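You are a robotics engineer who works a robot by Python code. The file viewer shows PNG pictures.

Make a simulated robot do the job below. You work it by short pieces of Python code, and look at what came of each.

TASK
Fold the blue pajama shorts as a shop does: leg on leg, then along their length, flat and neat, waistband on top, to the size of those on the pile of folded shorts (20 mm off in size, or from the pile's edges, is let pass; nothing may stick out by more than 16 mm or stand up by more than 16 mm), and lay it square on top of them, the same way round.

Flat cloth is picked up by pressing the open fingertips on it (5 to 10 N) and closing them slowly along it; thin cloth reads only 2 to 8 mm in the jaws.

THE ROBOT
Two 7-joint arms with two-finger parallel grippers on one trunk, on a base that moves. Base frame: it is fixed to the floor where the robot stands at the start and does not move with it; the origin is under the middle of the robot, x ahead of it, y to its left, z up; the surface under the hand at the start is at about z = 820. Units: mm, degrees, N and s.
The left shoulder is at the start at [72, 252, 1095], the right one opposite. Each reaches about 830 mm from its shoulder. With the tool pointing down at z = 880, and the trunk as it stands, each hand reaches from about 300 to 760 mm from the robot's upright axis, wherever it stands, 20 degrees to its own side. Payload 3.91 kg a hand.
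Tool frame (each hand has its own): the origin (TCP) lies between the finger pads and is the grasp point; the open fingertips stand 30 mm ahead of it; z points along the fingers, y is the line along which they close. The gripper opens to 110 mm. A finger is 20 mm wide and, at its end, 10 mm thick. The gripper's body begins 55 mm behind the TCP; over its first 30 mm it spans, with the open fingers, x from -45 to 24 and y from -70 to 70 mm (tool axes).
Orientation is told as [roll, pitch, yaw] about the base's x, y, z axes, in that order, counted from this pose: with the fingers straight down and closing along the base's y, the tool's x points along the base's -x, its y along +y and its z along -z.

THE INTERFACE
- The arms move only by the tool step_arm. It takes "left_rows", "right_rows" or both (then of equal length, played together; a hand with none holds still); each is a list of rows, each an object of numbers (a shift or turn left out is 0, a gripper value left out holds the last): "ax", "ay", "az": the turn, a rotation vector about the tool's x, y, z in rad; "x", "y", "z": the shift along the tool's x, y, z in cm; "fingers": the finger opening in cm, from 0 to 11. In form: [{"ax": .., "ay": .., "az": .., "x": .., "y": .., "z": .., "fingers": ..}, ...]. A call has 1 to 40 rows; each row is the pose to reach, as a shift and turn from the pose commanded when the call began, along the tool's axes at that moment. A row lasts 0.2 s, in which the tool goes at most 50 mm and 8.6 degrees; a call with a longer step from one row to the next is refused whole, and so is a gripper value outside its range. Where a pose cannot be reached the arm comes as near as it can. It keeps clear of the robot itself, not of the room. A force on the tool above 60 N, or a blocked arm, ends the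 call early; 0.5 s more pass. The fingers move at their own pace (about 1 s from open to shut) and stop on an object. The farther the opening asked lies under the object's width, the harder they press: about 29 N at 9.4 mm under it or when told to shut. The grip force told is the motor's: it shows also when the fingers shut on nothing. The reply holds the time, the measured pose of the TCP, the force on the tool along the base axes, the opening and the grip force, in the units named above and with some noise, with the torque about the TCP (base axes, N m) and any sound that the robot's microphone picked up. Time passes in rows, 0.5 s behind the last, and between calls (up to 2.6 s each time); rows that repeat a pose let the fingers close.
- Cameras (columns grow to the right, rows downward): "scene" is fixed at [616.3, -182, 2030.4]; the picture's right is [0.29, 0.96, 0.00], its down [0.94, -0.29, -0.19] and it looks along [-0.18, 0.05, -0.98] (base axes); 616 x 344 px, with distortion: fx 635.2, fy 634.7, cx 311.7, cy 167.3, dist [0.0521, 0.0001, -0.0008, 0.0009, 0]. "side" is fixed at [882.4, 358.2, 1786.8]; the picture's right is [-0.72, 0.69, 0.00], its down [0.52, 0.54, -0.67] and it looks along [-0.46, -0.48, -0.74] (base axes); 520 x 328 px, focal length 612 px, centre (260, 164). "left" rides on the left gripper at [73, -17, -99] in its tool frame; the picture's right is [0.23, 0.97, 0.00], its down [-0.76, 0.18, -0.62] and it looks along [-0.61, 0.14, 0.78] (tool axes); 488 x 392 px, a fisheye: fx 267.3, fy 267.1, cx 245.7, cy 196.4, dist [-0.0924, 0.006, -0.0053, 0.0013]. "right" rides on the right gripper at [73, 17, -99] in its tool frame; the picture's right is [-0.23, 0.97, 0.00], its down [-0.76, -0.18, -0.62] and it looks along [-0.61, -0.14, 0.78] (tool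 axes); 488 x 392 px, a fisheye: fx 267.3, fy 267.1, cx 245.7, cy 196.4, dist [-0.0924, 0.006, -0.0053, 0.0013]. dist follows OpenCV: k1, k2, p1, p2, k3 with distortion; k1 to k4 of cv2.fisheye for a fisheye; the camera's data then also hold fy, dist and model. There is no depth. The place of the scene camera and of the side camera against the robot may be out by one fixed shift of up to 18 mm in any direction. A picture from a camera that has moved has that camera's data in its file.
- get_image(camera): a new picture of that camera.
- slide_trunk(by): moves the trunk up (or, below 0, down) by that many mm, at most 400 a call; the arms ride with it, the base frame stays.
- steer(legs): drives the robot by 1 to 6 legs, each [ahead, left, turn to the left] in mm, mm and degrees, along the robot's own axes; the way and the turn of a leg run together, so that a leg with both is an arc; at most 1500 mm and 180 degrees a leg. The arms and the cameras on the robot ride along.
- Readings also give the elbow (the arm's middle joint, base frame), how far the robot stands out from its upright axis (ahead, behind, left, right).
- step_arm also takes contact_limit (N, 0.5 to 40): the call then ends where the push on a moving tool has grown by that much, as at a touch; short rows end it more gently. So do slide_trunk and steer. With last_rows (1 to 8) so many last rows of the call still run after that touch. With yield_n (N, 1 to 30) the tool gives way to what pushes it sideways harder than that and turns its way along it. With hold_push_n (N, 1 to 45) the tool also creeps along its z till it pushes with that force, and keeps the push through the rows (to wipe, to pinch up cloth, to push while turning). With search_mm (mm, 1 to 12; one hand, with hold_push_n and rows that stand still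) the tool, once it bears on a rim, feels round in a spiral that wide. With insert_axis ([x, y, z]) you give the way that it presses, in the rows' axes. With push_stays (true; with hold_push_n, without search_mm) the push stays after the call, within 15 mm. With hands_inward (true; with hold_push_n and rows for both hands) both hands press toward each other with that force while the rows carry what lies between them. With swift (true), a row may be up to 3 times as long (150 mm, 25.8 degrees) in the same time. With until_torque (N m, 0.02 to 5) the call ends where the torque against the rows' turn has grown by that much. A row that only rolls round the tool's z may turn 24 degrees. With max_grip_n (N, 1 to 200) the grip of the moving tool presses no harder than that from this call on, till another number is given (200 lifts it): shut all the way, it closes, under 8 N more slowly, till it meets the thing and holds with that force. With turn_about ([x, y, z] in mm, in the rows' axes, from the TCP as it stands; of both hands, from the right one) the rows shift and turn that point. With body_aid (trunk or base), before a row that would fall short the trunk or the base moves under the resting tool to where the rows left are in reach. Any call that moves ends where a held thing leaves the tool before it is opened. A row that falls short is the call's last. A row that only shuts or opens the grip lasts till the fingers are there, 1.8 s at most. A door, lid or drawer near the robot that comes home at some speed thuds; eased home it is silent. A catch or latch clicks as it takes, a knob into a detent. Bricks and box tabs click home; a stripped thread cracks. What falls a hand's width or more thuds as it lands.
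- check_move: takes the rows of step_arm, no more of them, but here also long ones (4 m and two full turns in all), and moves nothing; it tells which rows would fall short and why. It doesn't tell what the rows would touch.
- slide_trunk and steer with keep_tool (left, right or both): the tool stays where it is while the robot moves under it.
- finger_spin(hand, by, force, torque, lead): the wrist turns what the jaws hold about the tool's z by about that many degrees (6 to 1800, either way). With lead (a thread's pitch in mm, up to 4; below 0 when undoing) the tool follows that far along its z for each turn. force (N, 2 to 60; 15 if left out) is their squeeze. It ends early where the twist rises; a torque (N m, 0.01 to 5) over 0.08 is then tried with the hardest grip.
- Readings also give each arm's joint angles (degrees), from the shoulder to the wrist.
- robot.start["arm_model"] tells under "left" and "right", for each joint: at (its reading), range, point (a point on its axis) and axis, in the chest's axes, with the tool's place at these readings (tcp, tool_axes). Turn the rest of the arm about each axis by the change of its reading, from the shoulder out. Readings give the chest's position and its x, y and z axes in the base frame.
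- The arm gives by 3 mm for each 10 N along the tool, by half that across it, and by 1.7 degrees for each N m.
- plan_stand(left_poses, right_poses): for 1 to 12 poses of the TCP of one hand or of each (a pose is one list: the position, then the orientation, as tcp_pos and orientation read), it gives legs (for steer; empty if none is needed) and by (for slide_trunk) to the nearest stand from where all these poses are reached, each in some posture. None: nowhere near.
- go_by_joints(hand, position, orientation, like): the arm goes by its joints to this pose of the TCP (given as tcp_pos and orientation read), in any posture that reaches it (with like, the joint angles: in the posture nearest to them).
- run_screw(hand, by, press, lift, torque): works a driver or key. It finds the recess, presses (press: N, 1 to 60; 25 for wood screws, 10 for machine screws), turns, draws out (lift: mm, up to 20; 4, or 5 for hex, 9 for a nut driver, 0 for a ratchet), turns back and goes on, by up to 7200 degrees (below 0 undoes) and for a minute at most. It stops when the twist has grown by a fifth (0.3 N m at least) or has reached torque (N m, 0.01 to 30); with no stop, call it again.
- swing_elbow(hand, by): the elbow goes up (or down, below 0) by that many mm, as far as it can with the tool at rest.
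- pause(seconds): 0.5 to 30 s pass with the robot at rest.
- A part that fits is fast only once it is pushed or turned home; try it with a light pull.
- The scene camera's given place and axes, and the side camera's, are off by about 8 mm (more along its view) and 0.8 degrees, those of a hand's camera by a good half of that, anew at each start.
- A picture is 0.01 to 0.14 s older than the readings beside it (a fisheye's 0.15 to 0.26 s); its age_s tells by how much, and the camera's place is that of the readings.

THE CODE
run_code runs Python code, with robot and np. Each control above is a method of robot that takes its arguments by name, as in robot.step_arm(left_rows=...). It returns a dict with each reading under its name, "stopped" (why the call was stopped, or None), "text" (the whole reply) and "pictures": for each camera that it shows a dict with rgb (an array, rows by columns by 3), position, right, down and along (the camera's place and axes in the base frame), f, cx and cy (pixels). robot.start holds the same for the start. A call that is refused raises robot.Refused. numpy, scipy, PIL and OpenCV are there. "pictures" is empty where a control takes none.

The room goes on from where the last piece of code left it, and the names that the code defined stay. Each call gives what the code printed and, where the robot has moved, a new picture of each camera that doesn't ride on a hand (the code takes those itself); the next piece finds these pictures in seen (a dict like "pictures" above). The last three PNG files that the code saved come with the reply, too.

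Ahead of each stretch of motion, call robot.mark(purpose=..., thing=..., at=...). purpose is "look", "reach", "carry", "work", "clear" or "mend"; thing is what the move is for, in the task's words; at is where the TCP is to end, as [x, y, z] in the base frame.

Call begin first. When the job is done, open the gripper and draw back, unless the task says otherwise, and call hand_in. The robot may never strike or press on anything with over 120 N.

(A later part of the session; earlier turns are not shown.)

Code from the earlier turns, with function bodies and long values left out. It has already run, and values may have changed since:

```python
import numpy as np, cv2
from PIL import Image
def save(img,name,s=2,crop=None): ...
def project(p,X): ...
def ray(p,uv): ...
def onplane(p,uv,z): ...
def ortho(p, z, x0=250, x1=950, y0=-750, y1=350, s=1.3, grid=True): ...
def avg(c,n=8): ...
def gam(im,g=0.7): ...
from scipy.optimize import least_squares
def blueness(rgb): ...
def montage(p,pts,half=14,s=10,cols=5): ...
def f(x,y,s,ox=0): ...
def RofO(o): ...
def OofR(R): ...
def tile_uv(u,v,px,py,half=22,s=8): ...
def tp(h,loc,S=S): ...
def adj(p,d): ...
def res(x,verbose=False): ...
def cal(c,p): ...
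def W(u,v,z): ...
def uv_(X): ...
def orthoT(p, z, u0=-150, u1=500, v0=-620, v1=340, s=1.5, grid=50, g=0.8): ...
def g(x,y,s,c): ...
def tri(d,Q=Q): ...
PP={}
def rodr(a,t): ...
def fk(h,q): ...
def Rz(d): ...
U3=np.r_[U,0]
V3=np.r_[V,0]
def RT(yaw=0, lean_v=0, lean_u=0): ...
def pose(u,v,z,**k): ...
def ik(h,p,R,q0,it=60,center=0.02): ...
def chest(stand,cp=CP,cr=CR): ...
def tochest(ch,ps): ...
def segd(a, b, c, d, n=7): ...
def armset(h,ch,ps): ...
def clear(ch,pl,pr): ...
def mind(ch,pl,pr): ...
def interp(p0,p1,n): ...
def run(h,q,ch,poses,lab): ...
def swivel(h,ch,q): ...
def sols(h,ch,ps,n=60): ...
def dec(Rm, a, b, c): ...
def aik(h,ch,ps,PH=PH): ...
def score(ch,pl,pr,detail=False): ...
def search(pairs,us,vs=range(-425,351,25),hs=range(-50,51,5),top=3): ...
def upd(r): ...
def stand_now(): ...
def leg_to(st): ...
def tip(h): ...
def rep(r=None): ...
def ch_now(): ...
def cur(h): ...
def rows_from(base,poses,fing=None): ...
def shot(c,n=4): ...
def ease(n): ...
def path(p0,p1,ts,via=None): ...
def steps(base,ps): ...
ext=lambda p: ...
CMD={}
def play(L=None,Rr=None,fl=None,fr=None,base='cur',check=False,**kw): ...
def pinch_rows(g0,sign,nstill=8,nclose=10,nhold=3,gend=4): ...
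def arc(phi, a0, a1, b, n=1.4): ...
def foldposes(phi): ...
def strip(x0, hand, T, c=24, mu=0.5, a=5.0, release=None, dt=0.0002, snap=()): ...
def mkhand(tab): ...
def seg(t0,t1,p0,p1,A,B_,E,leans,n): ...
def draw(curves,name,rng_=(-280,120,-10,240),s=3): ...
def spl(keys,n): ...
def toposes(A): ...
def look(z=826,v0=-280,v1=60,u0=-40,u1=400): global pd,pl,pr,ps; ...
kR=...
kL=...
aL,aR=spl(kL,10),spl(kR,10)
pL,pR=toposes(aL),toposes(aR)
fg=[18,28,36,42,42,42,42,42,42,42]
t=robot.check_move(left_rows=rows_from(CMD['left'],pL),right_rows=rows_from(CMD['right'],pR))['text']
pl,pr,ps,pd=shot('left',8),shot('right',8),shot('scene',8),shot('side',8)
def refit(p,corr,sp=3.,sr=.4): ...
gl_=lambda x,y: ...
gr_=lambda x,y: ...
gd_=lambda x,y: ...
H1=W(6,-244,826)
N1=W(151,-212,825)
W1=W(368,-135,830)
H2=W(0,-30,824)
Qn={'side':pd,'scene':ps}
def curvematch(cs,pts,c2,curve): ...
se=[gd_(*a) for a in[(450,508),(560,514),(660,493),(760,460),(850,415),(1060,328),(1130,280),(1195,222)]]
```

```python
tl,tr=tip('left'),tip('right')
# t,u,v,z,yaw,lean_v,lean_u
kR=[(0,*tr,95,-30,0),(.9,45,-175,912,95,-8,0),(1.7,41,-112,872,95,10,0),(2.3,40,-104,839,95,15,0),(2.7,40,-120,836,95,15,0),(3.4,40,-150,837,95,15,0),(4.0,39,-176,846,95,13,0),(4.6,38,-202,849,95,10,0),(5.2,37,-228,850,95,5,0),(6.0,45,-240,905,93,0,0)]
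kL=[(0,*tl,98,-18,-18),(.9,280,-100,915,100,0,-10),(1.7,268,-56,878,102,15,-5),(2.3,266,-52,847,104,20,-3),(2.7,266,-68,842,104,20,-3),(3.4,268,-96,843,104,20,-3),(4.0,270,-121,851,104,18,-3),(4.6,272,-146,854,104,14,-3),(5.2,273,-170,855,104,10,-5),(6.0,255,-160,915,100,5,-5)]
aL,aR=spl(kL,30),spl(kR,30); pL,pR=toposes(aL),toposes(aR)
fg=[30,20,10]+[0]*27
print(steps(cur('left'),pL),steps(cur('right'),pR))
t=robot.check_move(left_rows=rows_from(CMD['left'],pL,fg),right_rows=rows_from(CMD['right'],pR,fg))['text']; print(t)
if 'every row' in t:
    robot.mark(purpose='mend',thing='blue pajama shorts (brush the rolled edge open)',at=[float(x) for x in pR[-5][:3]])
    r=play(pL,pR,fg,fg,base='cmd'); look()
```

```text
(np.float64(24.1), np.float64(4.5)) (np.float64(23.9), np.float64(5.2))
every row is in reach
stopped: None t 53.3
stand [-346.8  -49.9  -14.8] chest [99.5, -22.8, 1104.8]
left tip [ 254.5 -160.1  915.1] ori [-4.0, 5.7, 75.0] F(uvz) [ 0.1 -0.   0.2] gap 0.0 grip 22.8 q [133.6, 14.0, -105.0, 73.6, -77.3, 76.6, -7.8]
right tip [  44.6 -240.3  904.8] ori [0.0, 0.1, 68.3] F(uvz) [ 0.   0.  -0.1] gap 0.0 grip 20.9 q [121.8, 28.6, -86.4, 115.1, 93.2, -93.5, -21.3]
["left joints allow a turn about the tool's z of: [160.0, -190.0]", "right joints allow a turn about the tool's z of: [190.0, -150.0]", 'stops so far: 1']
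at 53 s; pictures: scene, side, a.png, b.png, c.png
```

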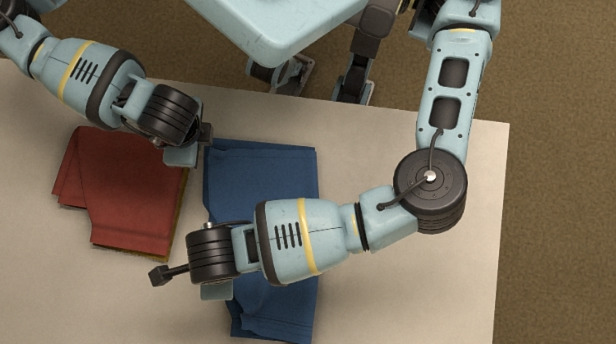

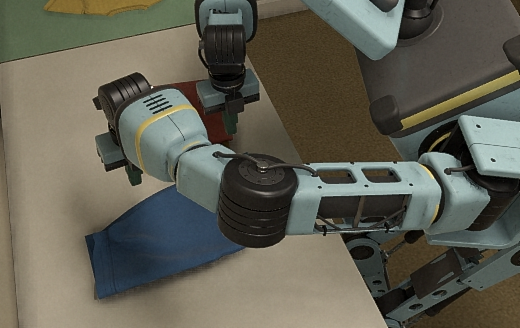

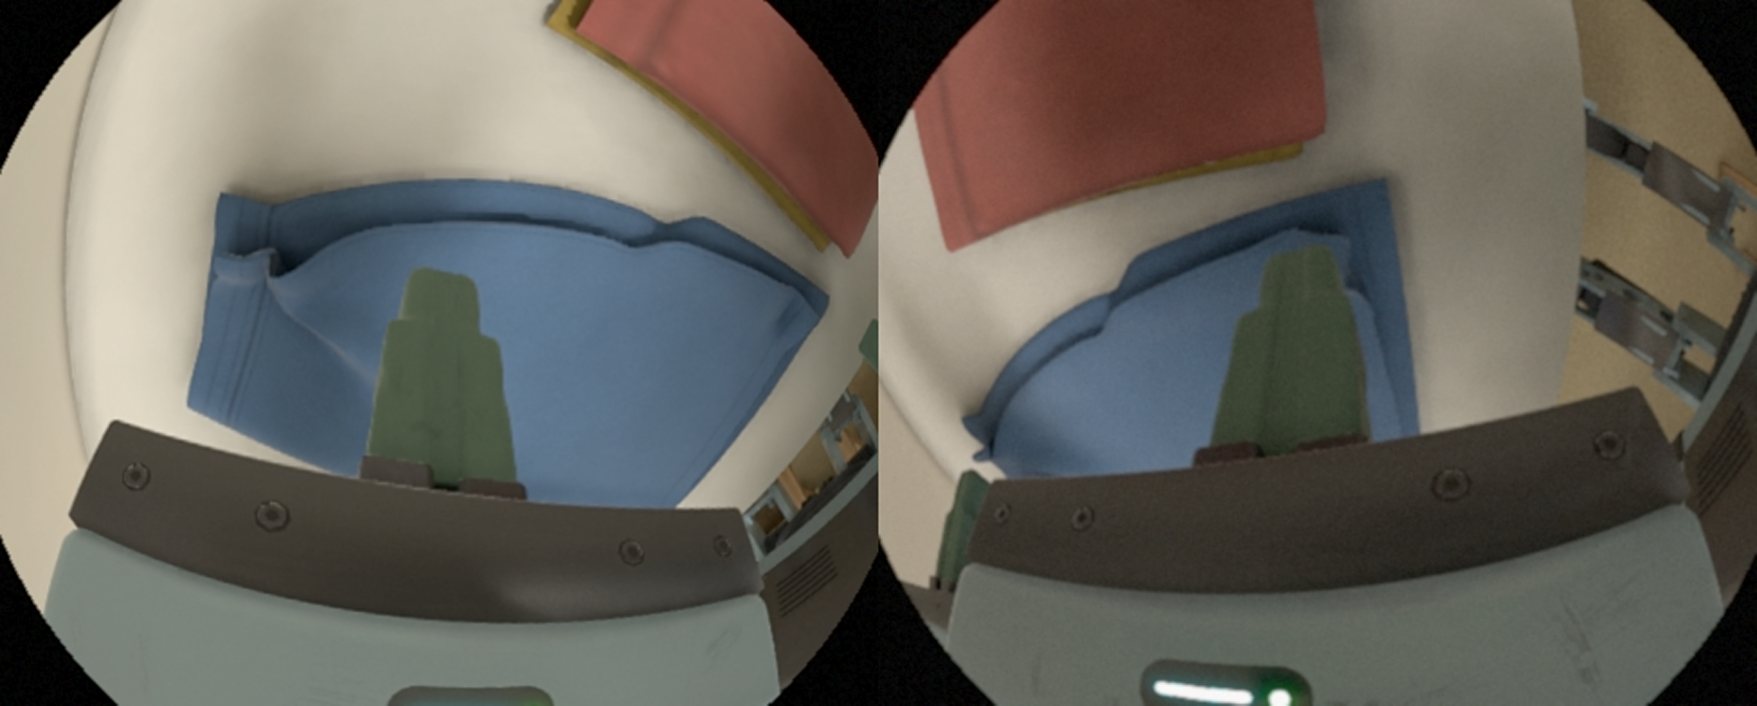

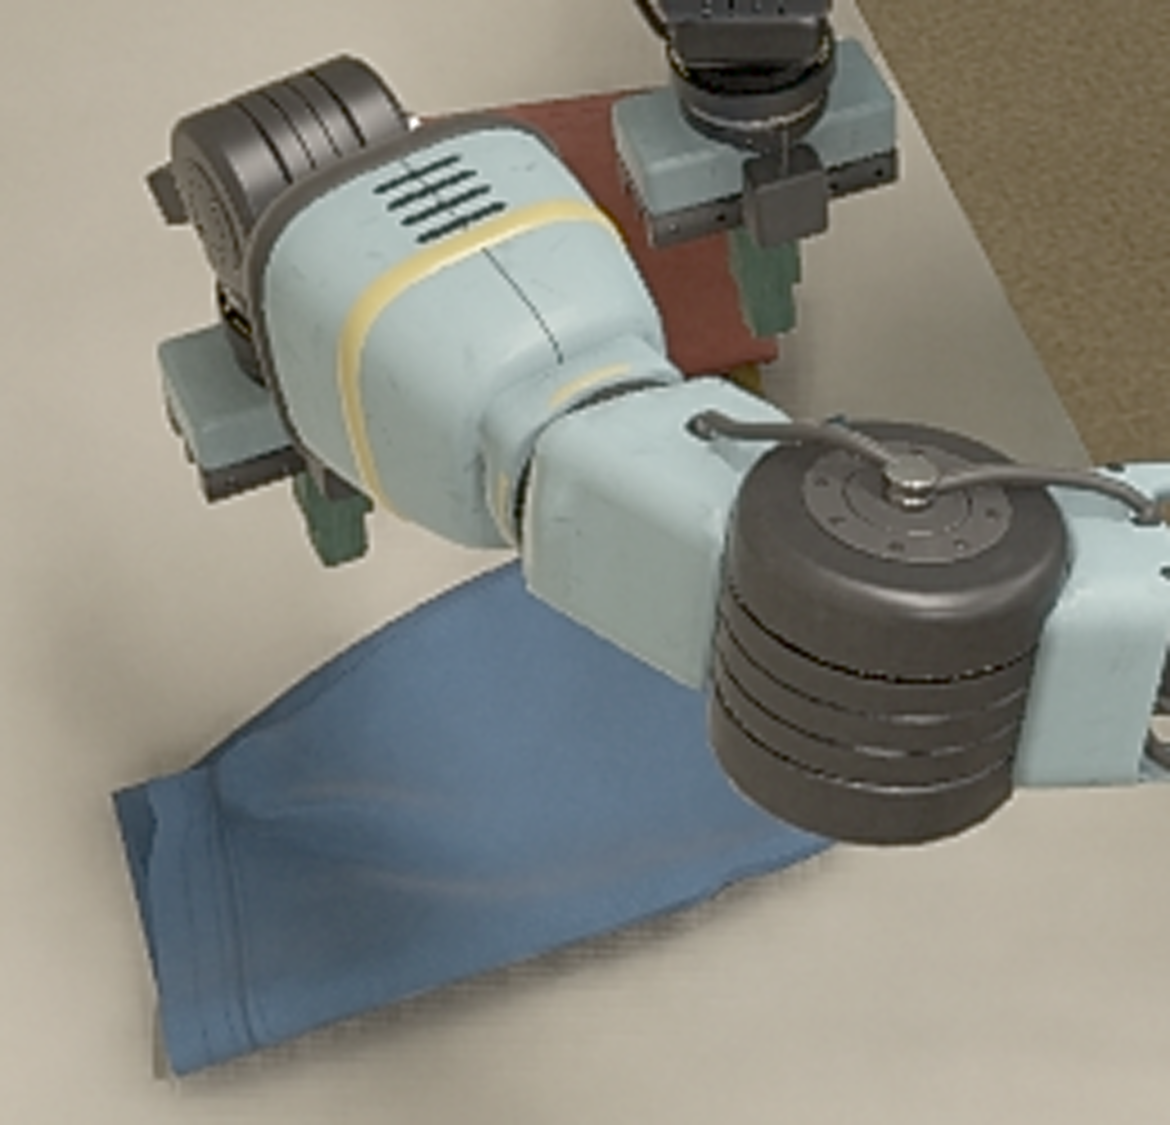

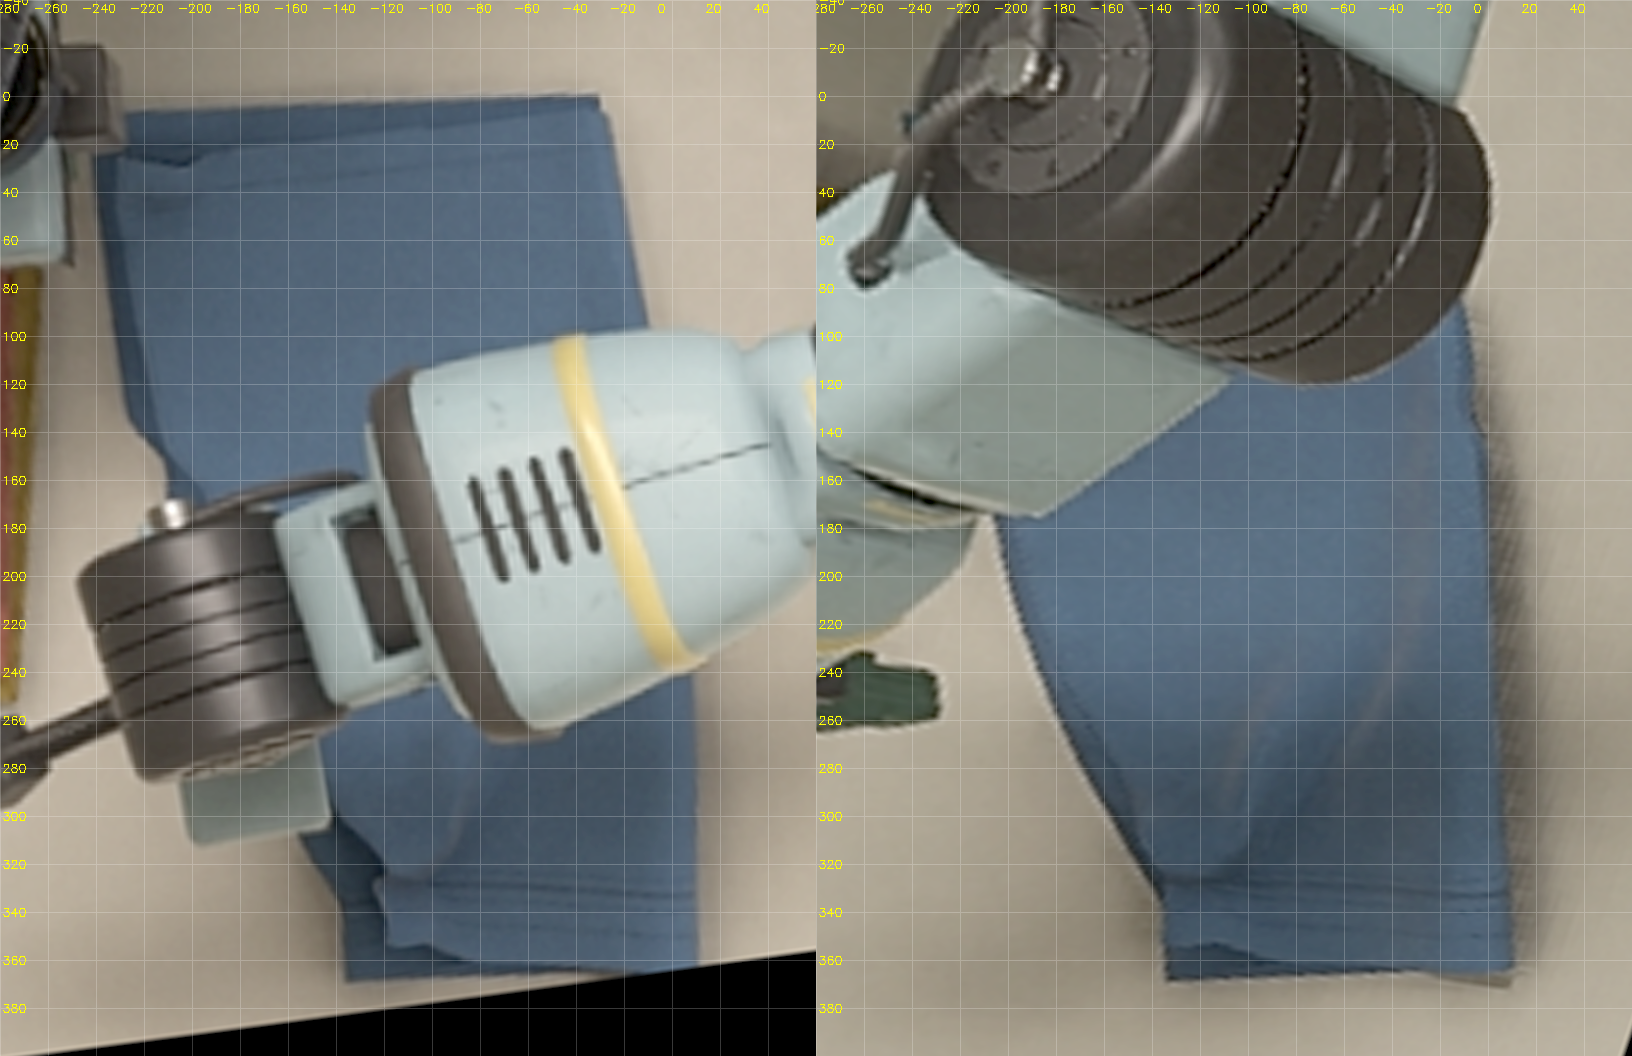

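```python
pl,pr,ps,pd=shot('left',10),shot('right',10),shot('scene',10),shot('side',10)
def enh(im,lo=1,hi=99):
    a=im.astype(float); m=blueness(im)>0.1; l,h=np.percentile(a[m].mean(1),[lo,hi]); return np.clip((a-l*.6)/(h*1.25-l*.6),0,1).__mul__(255).astype(np.uint8)
def crop(im,c,s): return cv2.resize(np.ascontiguousarray(im[c[1]:c[3],c[0]:c[2]]),None,fx=s,fy=s,interpolation=cv2.INTER_CUBIC)
Image.fromarray(enh(crop(pl['rgb'],(90,85,250,270),7))).save('a.png')
Image.fromarray(np.hstack([enh(crop(pd['rgb'],(75,200,165,305),9)),enh(crop(ps['rgb'],(215,274,325,344),7.5))[:,:825].repeat(1,0).__array__() if False else cv2.resize(enh(crop(ps['rgb'],(222,260,302,344),9)),(900,945))])).save('b.png')
Image.fromarray(np.hstack([enh(crop(pl['rgb'],(340,105,470,235),7)),enh(crop(pr['rgb'],(170,85,300,215),7))])).save('c.png')
```

```text
at 53 s; pictures: a.png, b.png, c.png
```

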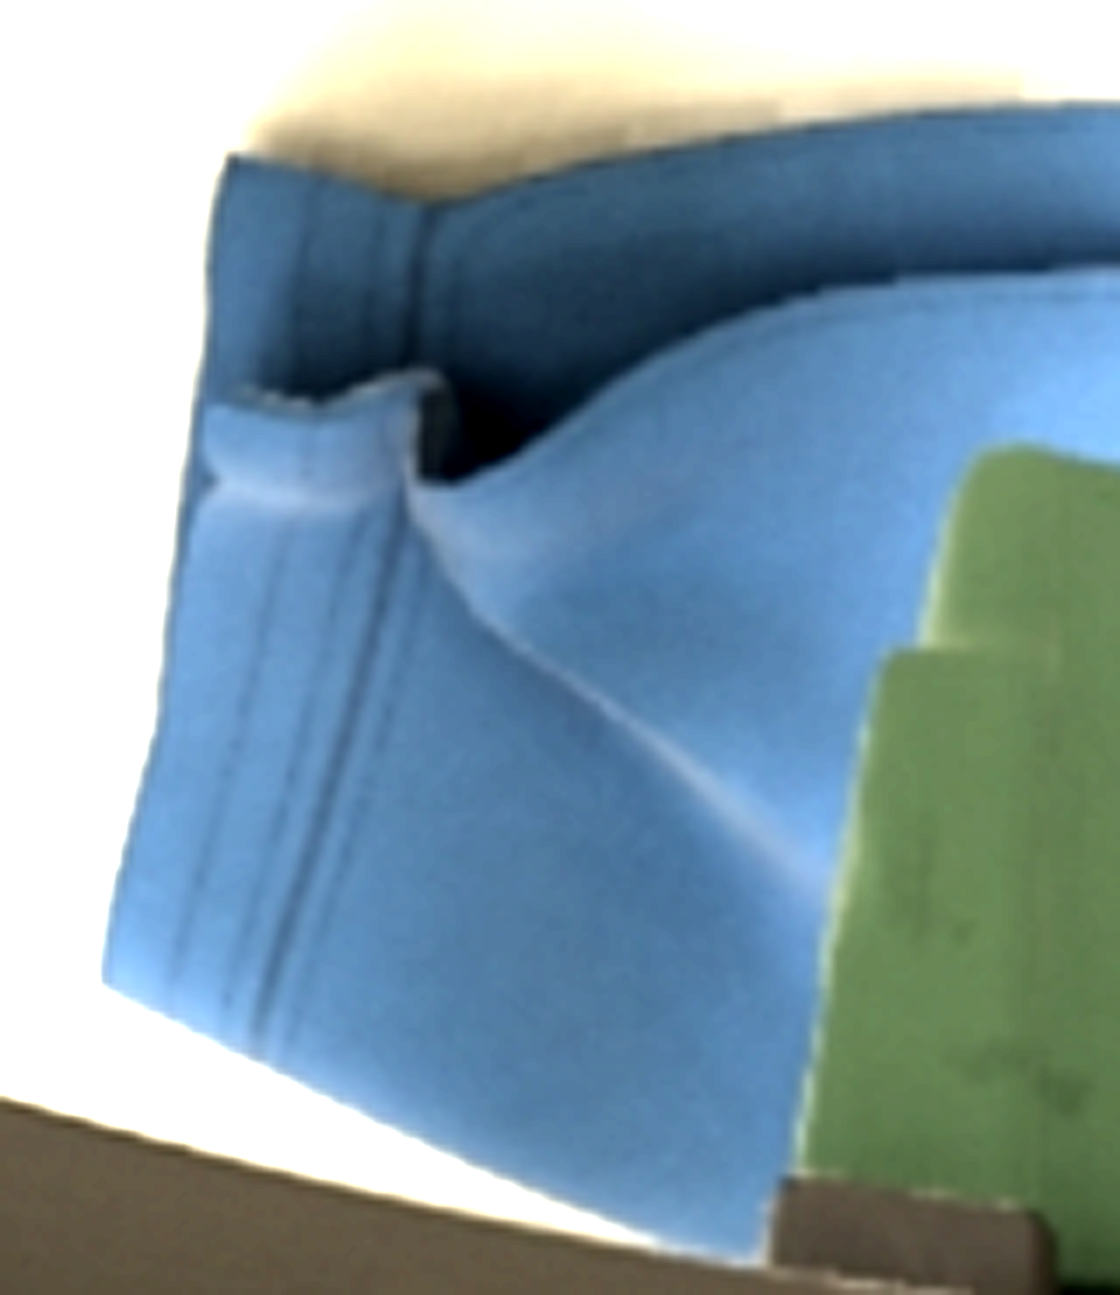

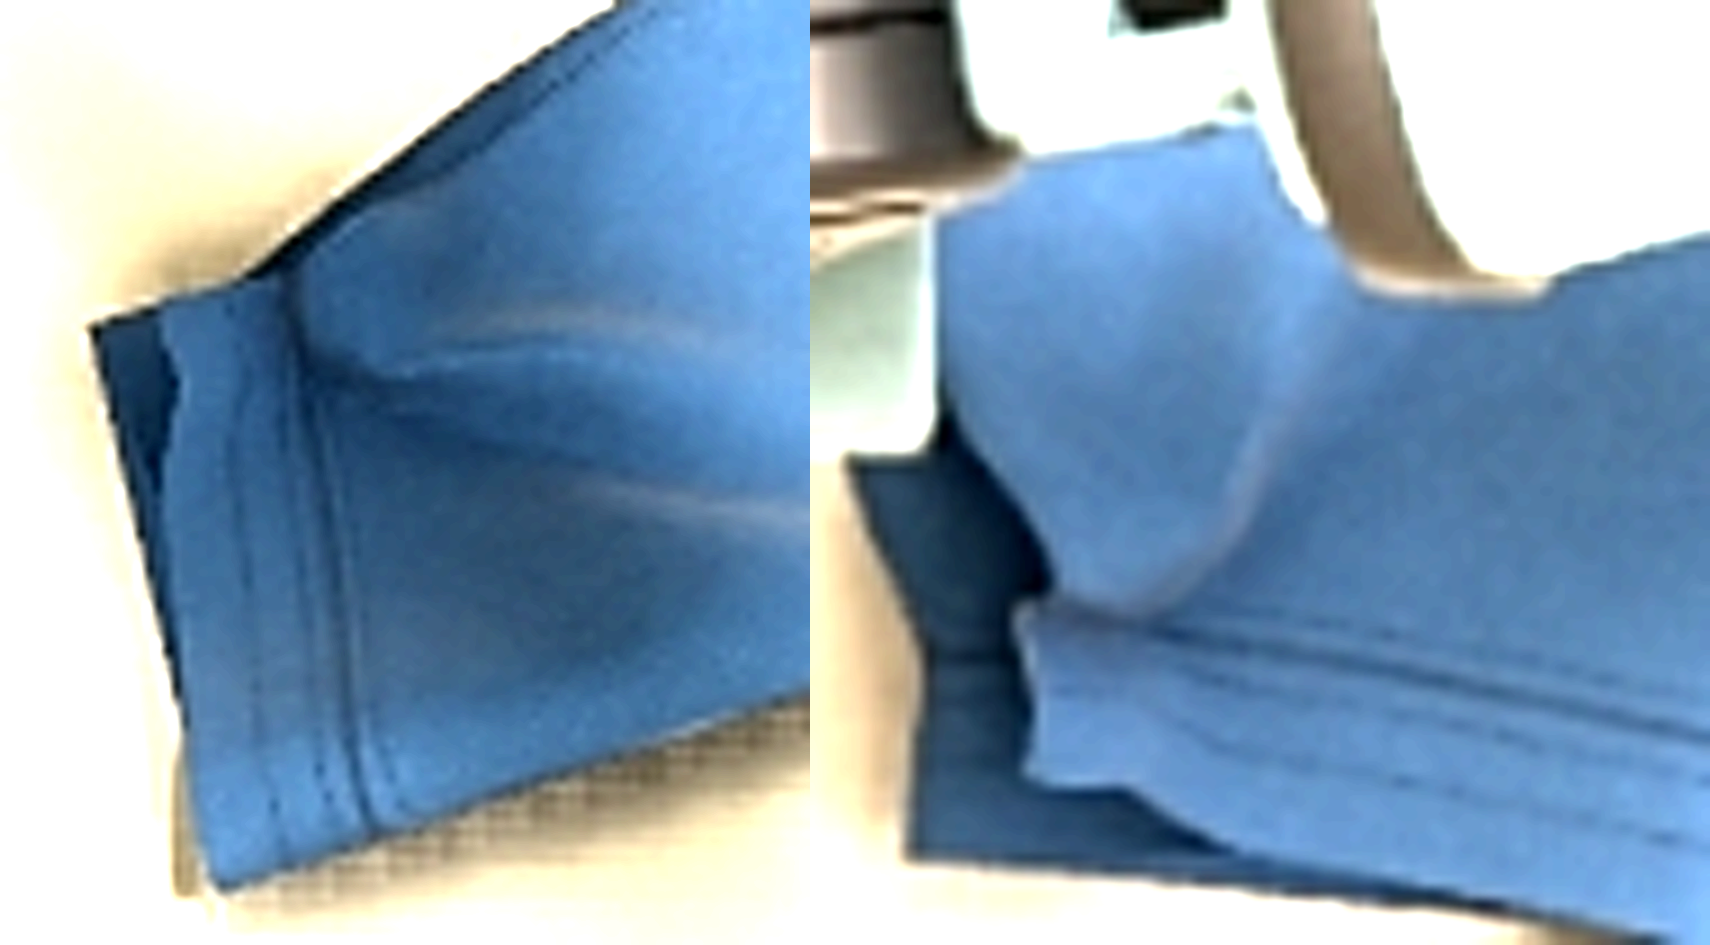

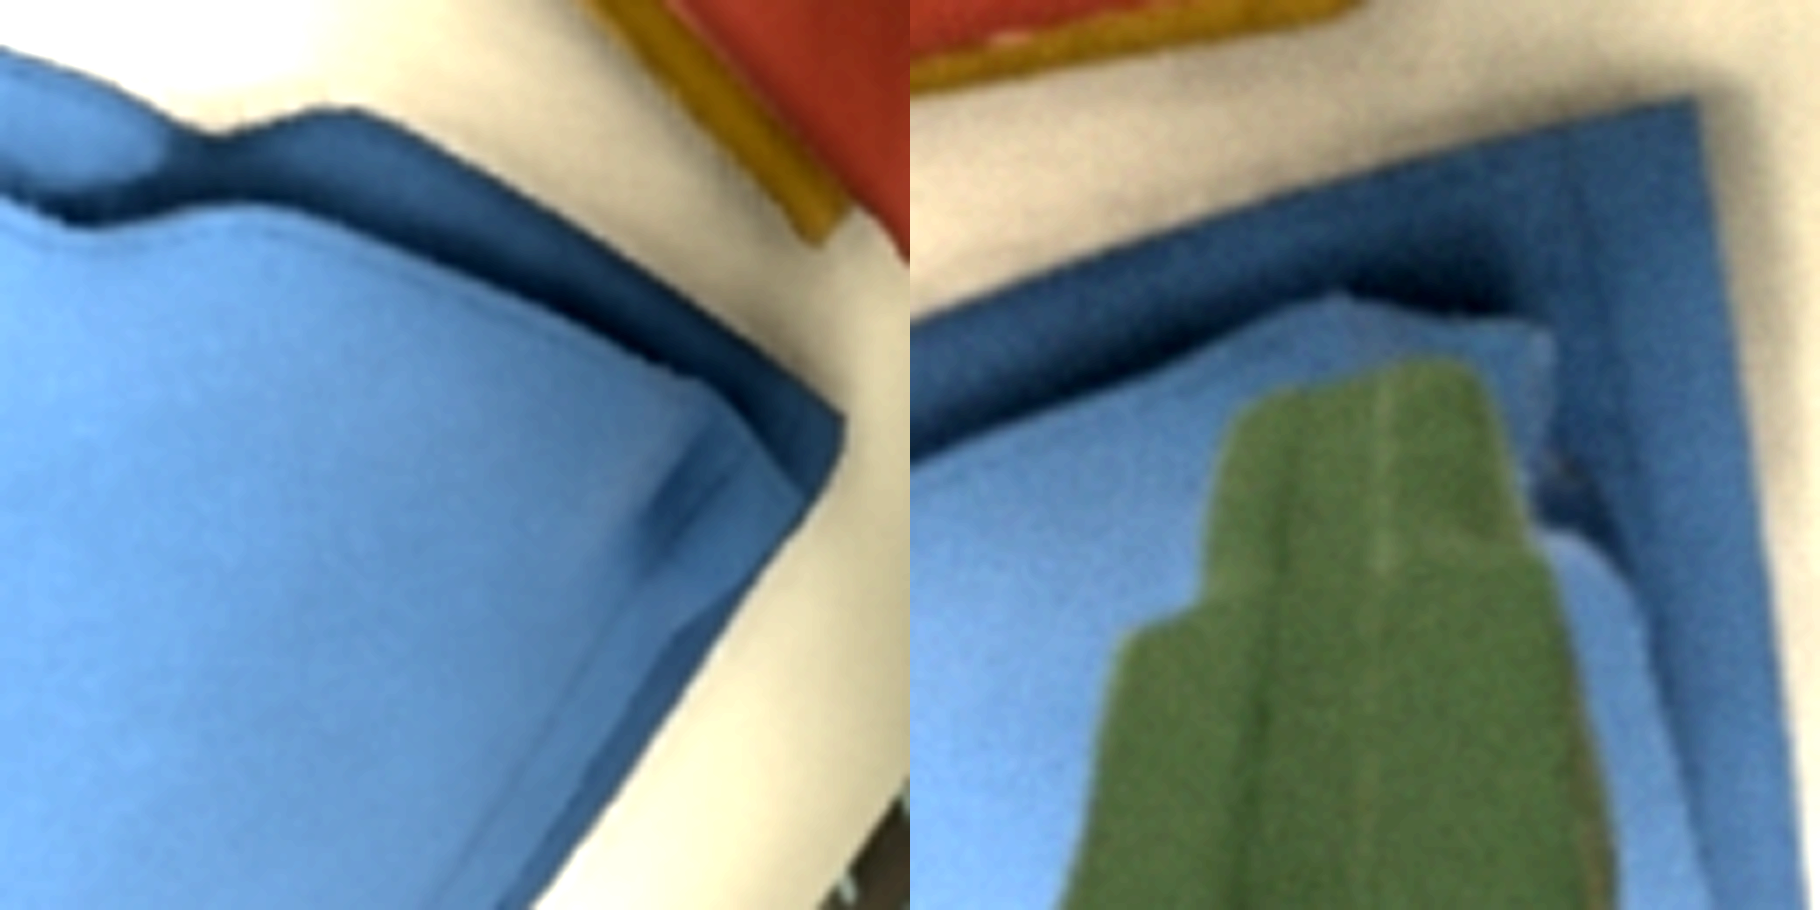

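```python
gl1=lambda x,y:g(x,y,7,(90,85)); gl2=lambda x,y:g(x,y,7,(340,105)); gr1=lambda x,y:g(x-910,y,7,(170,85)); gd1=lambda x,y:g(x,y,9,(75,200)); gs1=lambda x,y:g(x-810,y,11.25,(222,260))
Qn={'side':pd,'scene':ps}
X,e=tri(dict(side=gd1(88,327),scene=gs1(903,860)),Qn); print('W1',uv_(X).round(1),e.round(1))
Qn['left']=refit(pl,[(W(151,-212,825),gl2(215,135)),(W(368,-135,829),gl1(230,153)),(W(6,-244,826),gl2(846,420)),(W(*PP['yel_foldL']),gl2(822,245))],sr=.7)
Qn['right']=refit(pr,[(W(6,-244,826),gr1(1697,95)),(W(151,-212,825),((1111-878.4)/1.8,291/1.8)),(W(*PP['red_waistL']),((950-878.4)/1.8,252/1.8)),(W(368,-135,829),((962-878.4)/1.8,419/1.8))],sr=.7)
for nm,d in {'top waist corner':dict(side=gd1(160,313),scene=gs1(1025,775),left=gl1(205,405)),
 'seam corner':dict(side=gd1(283,272),scene=gs1(1018,600),left=gl1(415,385)),
 'bump':dict(scene=gs1(1055,585),left=gl1(445,485)),
 'fold corner':dict(side=gd1(218,890),left=gl1(103,980)),
 'hem corner':dict(left=gl2(803,500),right=gr1(1553,325)),
 'hem pleat':dict(left=gl2(697,380),right=gr1(1345,295)),
 'top notch':dict(left=gl2(95,228),right=((1103-878.4)/1.8,331/1.8))}.items():
    X,e=tri(d,Qn); print(nm,uv_(X).round(1),e.round(1))
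print('pleat low',uv_(onplane(Qn['left'],[gl1(455,430)],832)).round(1))
Image.fromarray(np.hstack([orthoT(Qn[c],829,u0=-20,u1=390,v0=-270,v1=20,s=2.8,grid=20,g=.65) for c in('left','right')])).save('a.png')
```

```text
W1 [ 369.3 -136.7  822.3] [-0.1  0.   0.  -0.1]
refit [-2.2 -0.6 -3.1 -0.3 -0.2  0.4] [ 0.5 -0.2  0.2  0.1 -0.2 -0.3 -0.6  0.1]
refit [-4.4  2.3 -4.4  0.9 -0.1  0.1] [-0.5 -0.   1.1  0.   1.  -0.9 -1.3  1.3]
top waist corner [ 351.6 -112.8  855. ] [-0.5 -1.1  1.5  0.5  0.4 -0.3]
seam corner [ 326.4 -120.8  846. ] [-0.4 -0.6  0.5  0.8  0.5  0.1]
bump [ 318.1 -114.4  855.2] [ 0.9 -1.9 -0.9 -0.6]
fold corner [364.8  13.5 833.4] [-1.4 -0.1  1.1  0.3]
hem corner [  25.7 -225.8  843.6] [-0.   0.1 -0.  -0. ]
hem pleat [  49.1 -227.   827.9] [-0.2  1.1 -0.4 -0.7]
top notch [ 163.8 -192.6  832. ] [ 0.  -0.3  0.2  0.3]
pleat low [[ 323.7 -109.6  832. ]]
at 53 s; pictures: a.png
```

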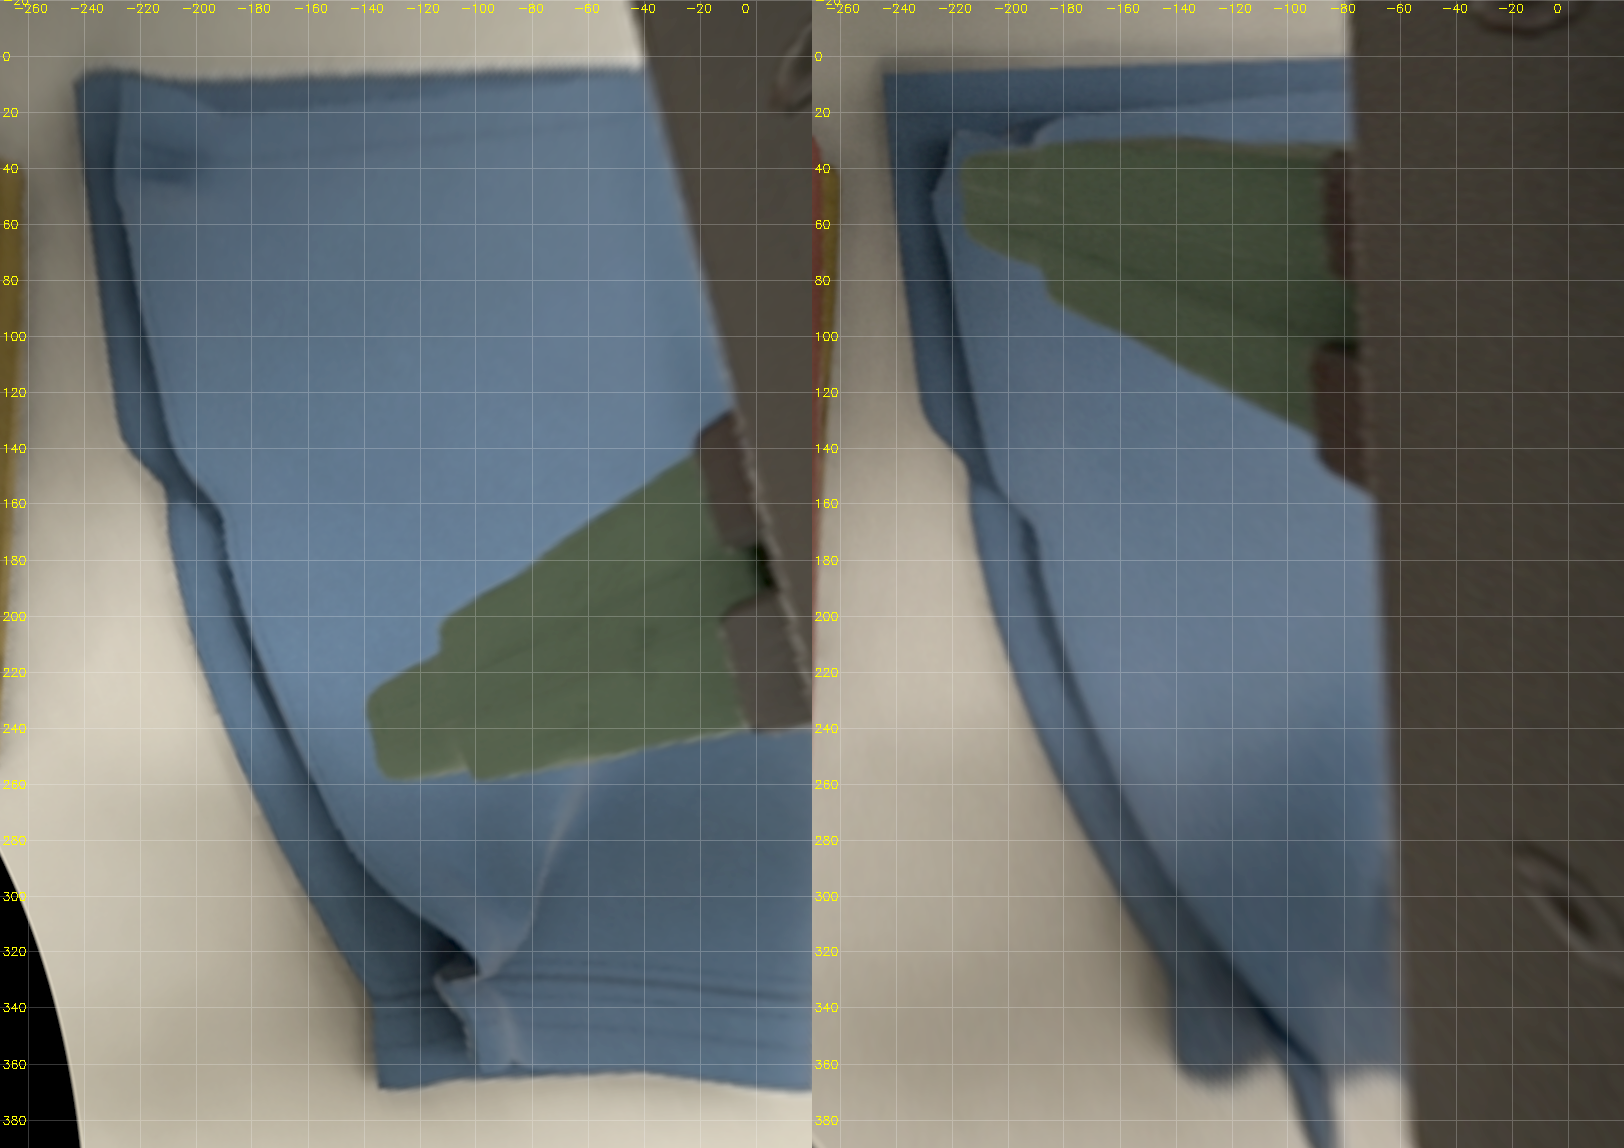

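```python
tl,tr=tip('left'),tip('right')
kL=[(0,*tl,100,5,-5),(.9,330,-108,890,98,4,-6),(1.5,342,-102,862,96,4,-6),(2.0,345,-106,848,96,4,-6),(2.6,348,-110,836,96,4,-6)]
kR=[(0,*tr,93,0,0),(.9,43,-218,880,93,0,0),(1.5,42,-211,856,93,0,0),(2.0,41,-211,845,93,0,0),(2.6,40,-212,835,93,0,0)]
aL,aR=spl(kL,13),spl(kR,13); pL,pR=toposes(aL),toposes(aR)
def shifted(ps,du,dv,dz=0): return list(np.array(ps[:3])+du*U3+dv*V3+[0,0,dz])+list(ps[3:])
dL,dR=(10,-13),(-19,-13)
t=robot.check_move(left_rows=rows_from(CMD['left'],pL+[shifted(pL[-1],*dL,-8)]),right_rows=rows_from(CMD['right'],pR+[shifted(pR[-1],*dR,-8)]))['text']; print(t)
if 'every row' in t:
    robot.mark(purpose='mend',thing='blue pajama shorts (smooth the top leg\'s corners flat)',at=[float(x) for x in shifted(pR[-1],*dR,-8)[:3]])
    r=play(pL,pR,base='cmd')
    s=np.r_[np.zeros(6),ease(8),1]
    r=play([shifted(pL[-1],dL[0]*k,dL[1]*k) for k in s],[shifted(pR[-1],dR[0]*k,dR[1]*k) for k in s],base='cmd',hold_push_n=4)
    look()
```

```text
every row is in reach
stopped: None t 56.4
stand [-346.7  -50.   -14.8] chest [99.3, -22.7, 1105.2]
left tip [ 347.9 -110.4  836.4] ori [-5.4, 4.8, 71.1] F(uvz) [-0.1  0.2  0.6] gap 0.0 grip 23.4 q [123.6, 12.2, -107.6, 51.9, -78.9, 72.1, -30.8]
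right tip [  39.6 -212.1  834.6] ori [0.1, 0.2, 68.3] F(uvz) [-0.  -0.1  0.3] gap 0.0 grip 21.7 q [114.9, 24.3, -91.6, 114.5, 84.1, -88.8, -17.5]
["left joints allow a turn about the tool's z of: [140.0, -210.0]", "right joints allow a turn about the tool's z of: [190.0, -150.0]", 'stops so far: 1']
stopped: None t 59.7
stand [-346.7  -50.   -14.8] chest [99.1, -22.4, 1105.3]
left tip [ 358.  -124.   827.4] ori [-5.3, 4.7, 71.1] F(uvz) [-1.6  1.3  4. ] gap 0.0 grip 23.0 q [121.3, 7.2, -106.9, 42.3, -78.3, 72.9, -35.0]
right tip [  20.6 -224.3  826.8] ori [-0.2, 0.1, 68.3] F(uvz) [2.3 1.2 4.1] gap 0.0 grip 21.4 q [113.8, 27.6, -92.2, 119.2, 82.4, -88.3, -15.9]
["left joints allow a turn about the tool's z of: [130.0, -210.0]", "right joints allow a turn about the tool's z of: [190.0, -150.0]", 'stops so far: 1']
at 60 s; pictures: scene, side, a.png, b.png, c.png
```

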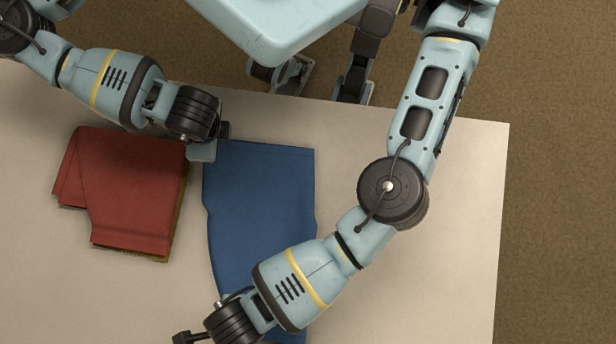

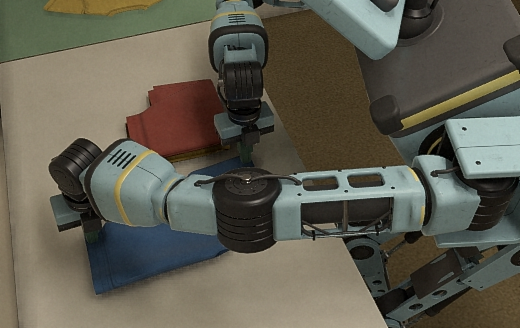

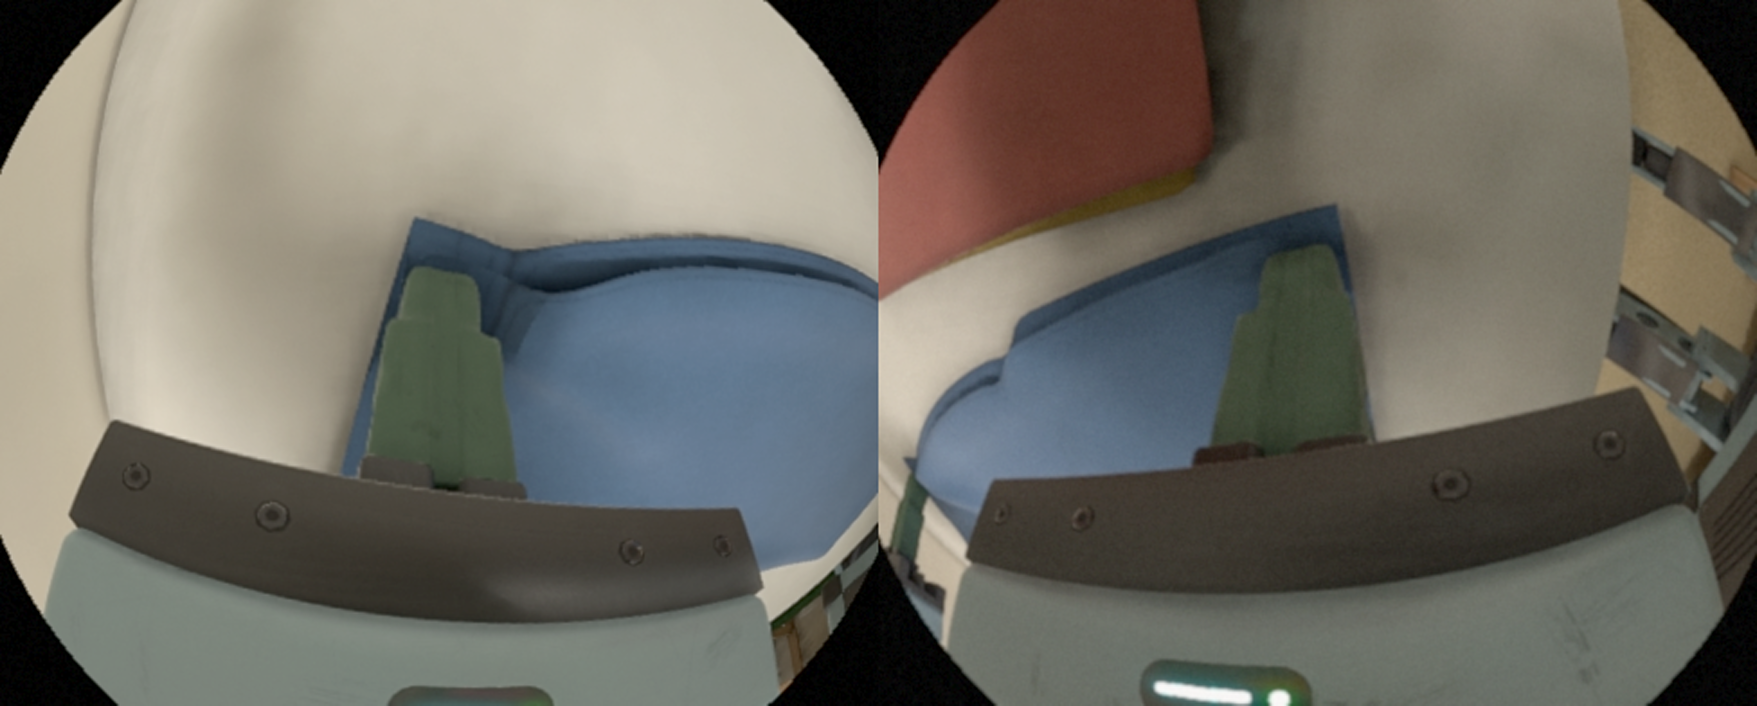

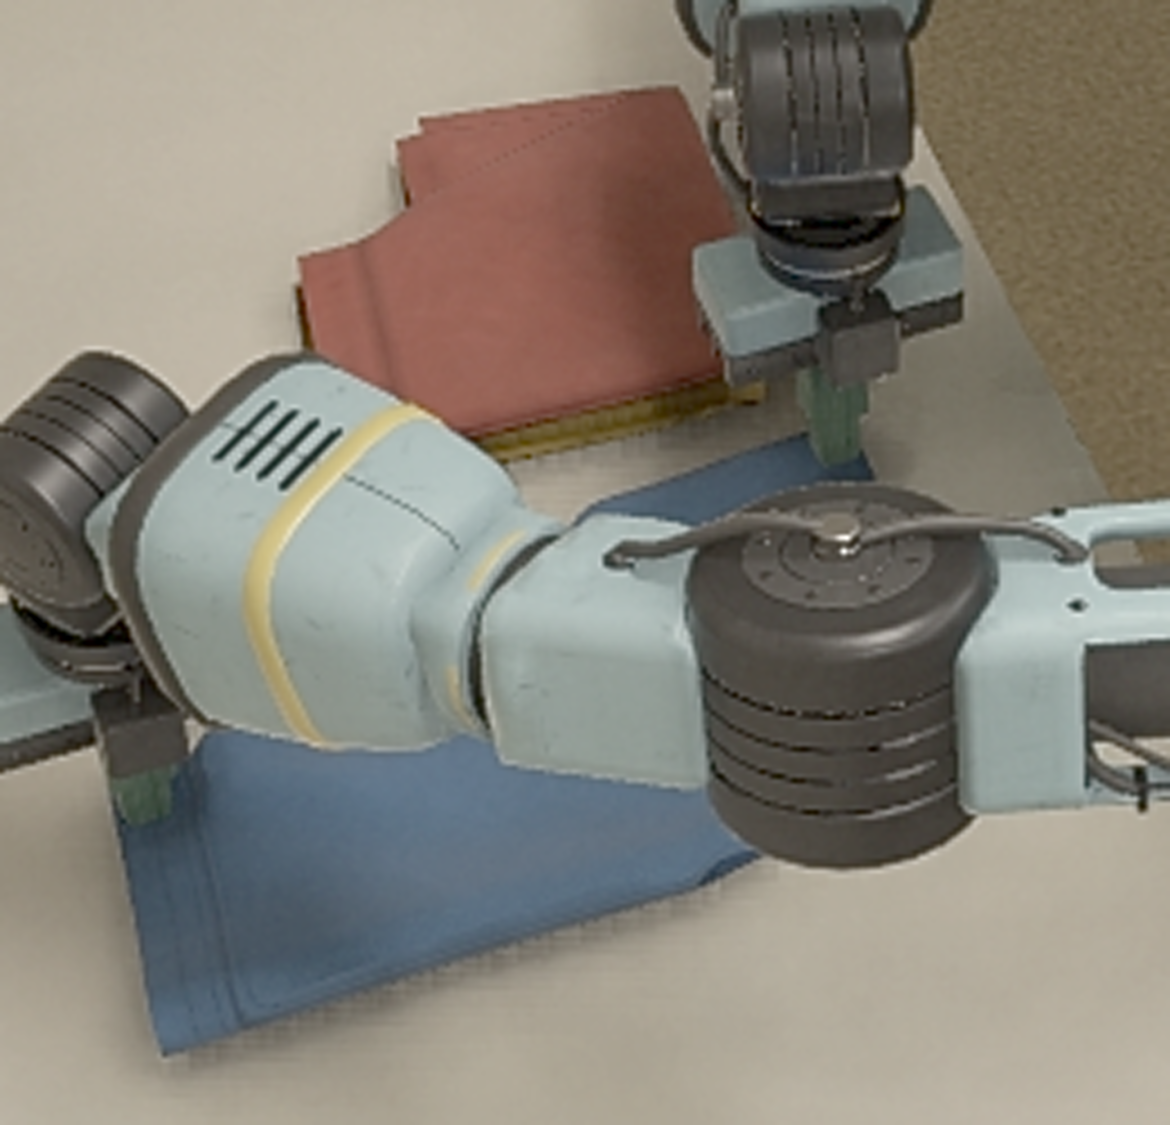

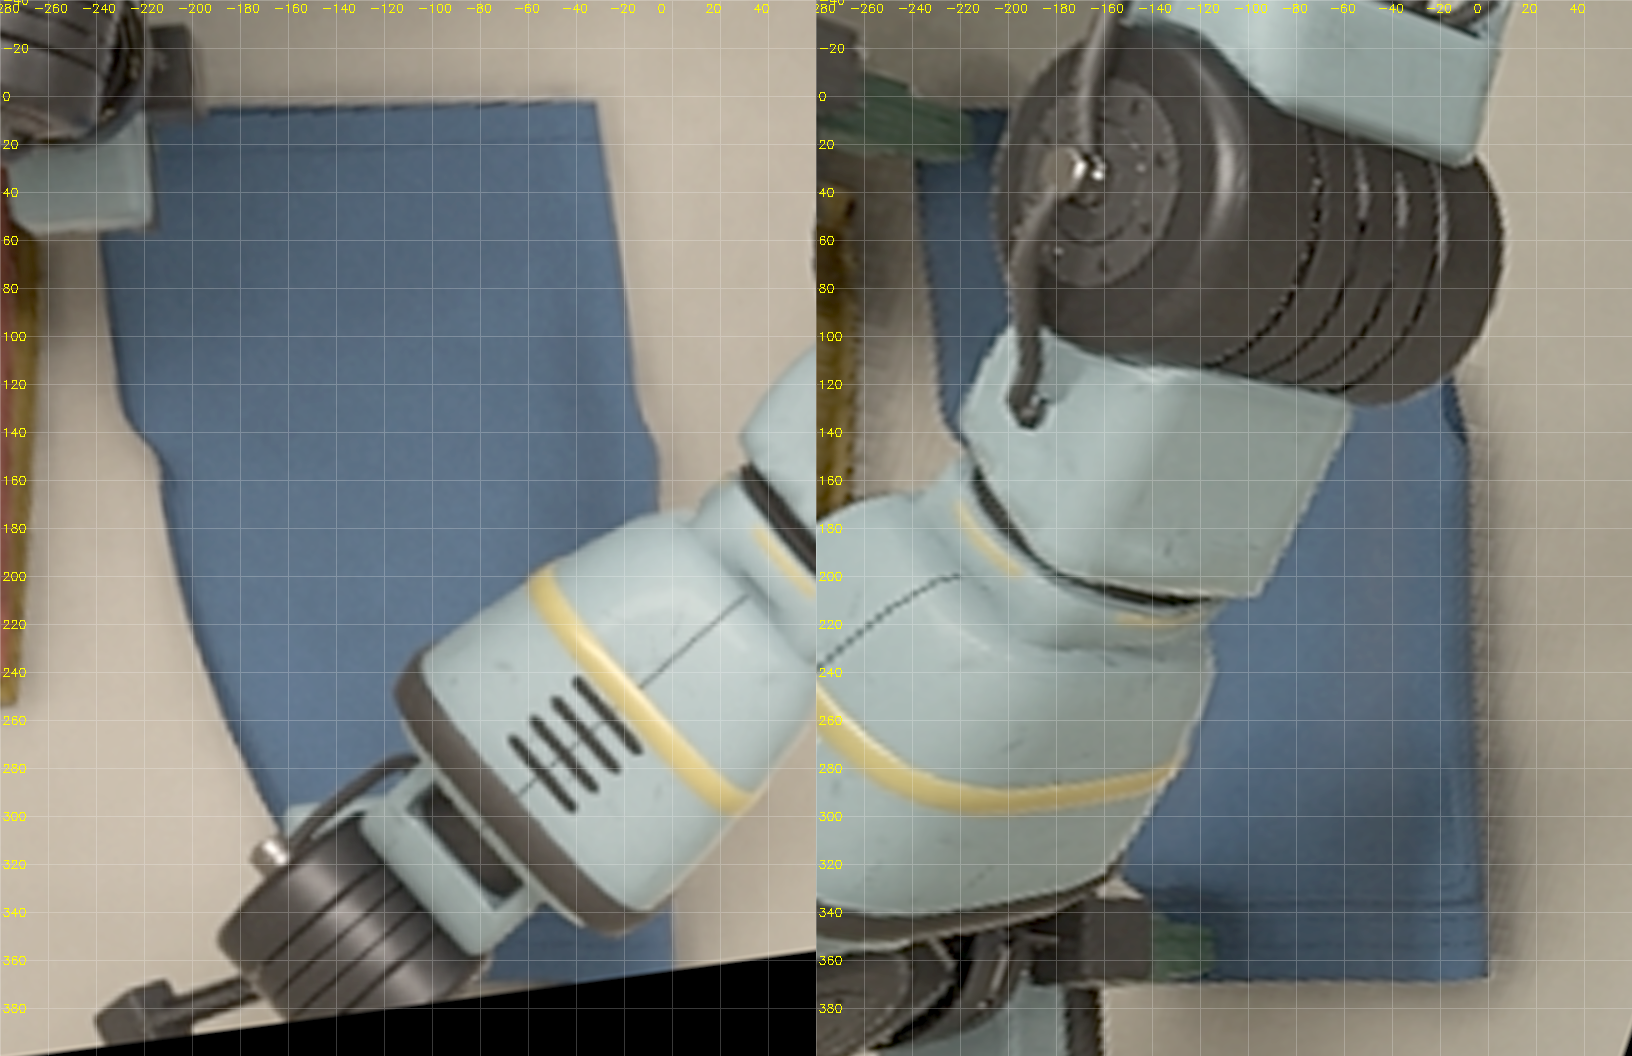

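```python
Image.fromarray(np.hstack([orthoT(pl,824,u0=130,u1=390,v0=-230,v1=-70,s=4,grid=10,g=.65),orthoT(pr,824,u0=-20,u1=240,v0=-280,v1=-120,s=4,grid=10,g=.65)])).save('a.png')
Image.fromarray(orthoT(shot('scene',10),826,u0=-10,u1=240,v0=-270,v1=20,s=4.4,grid=10,g=.65)).save('b.png')
```

```text
at 60 s; pictures: a.png, b.png
```

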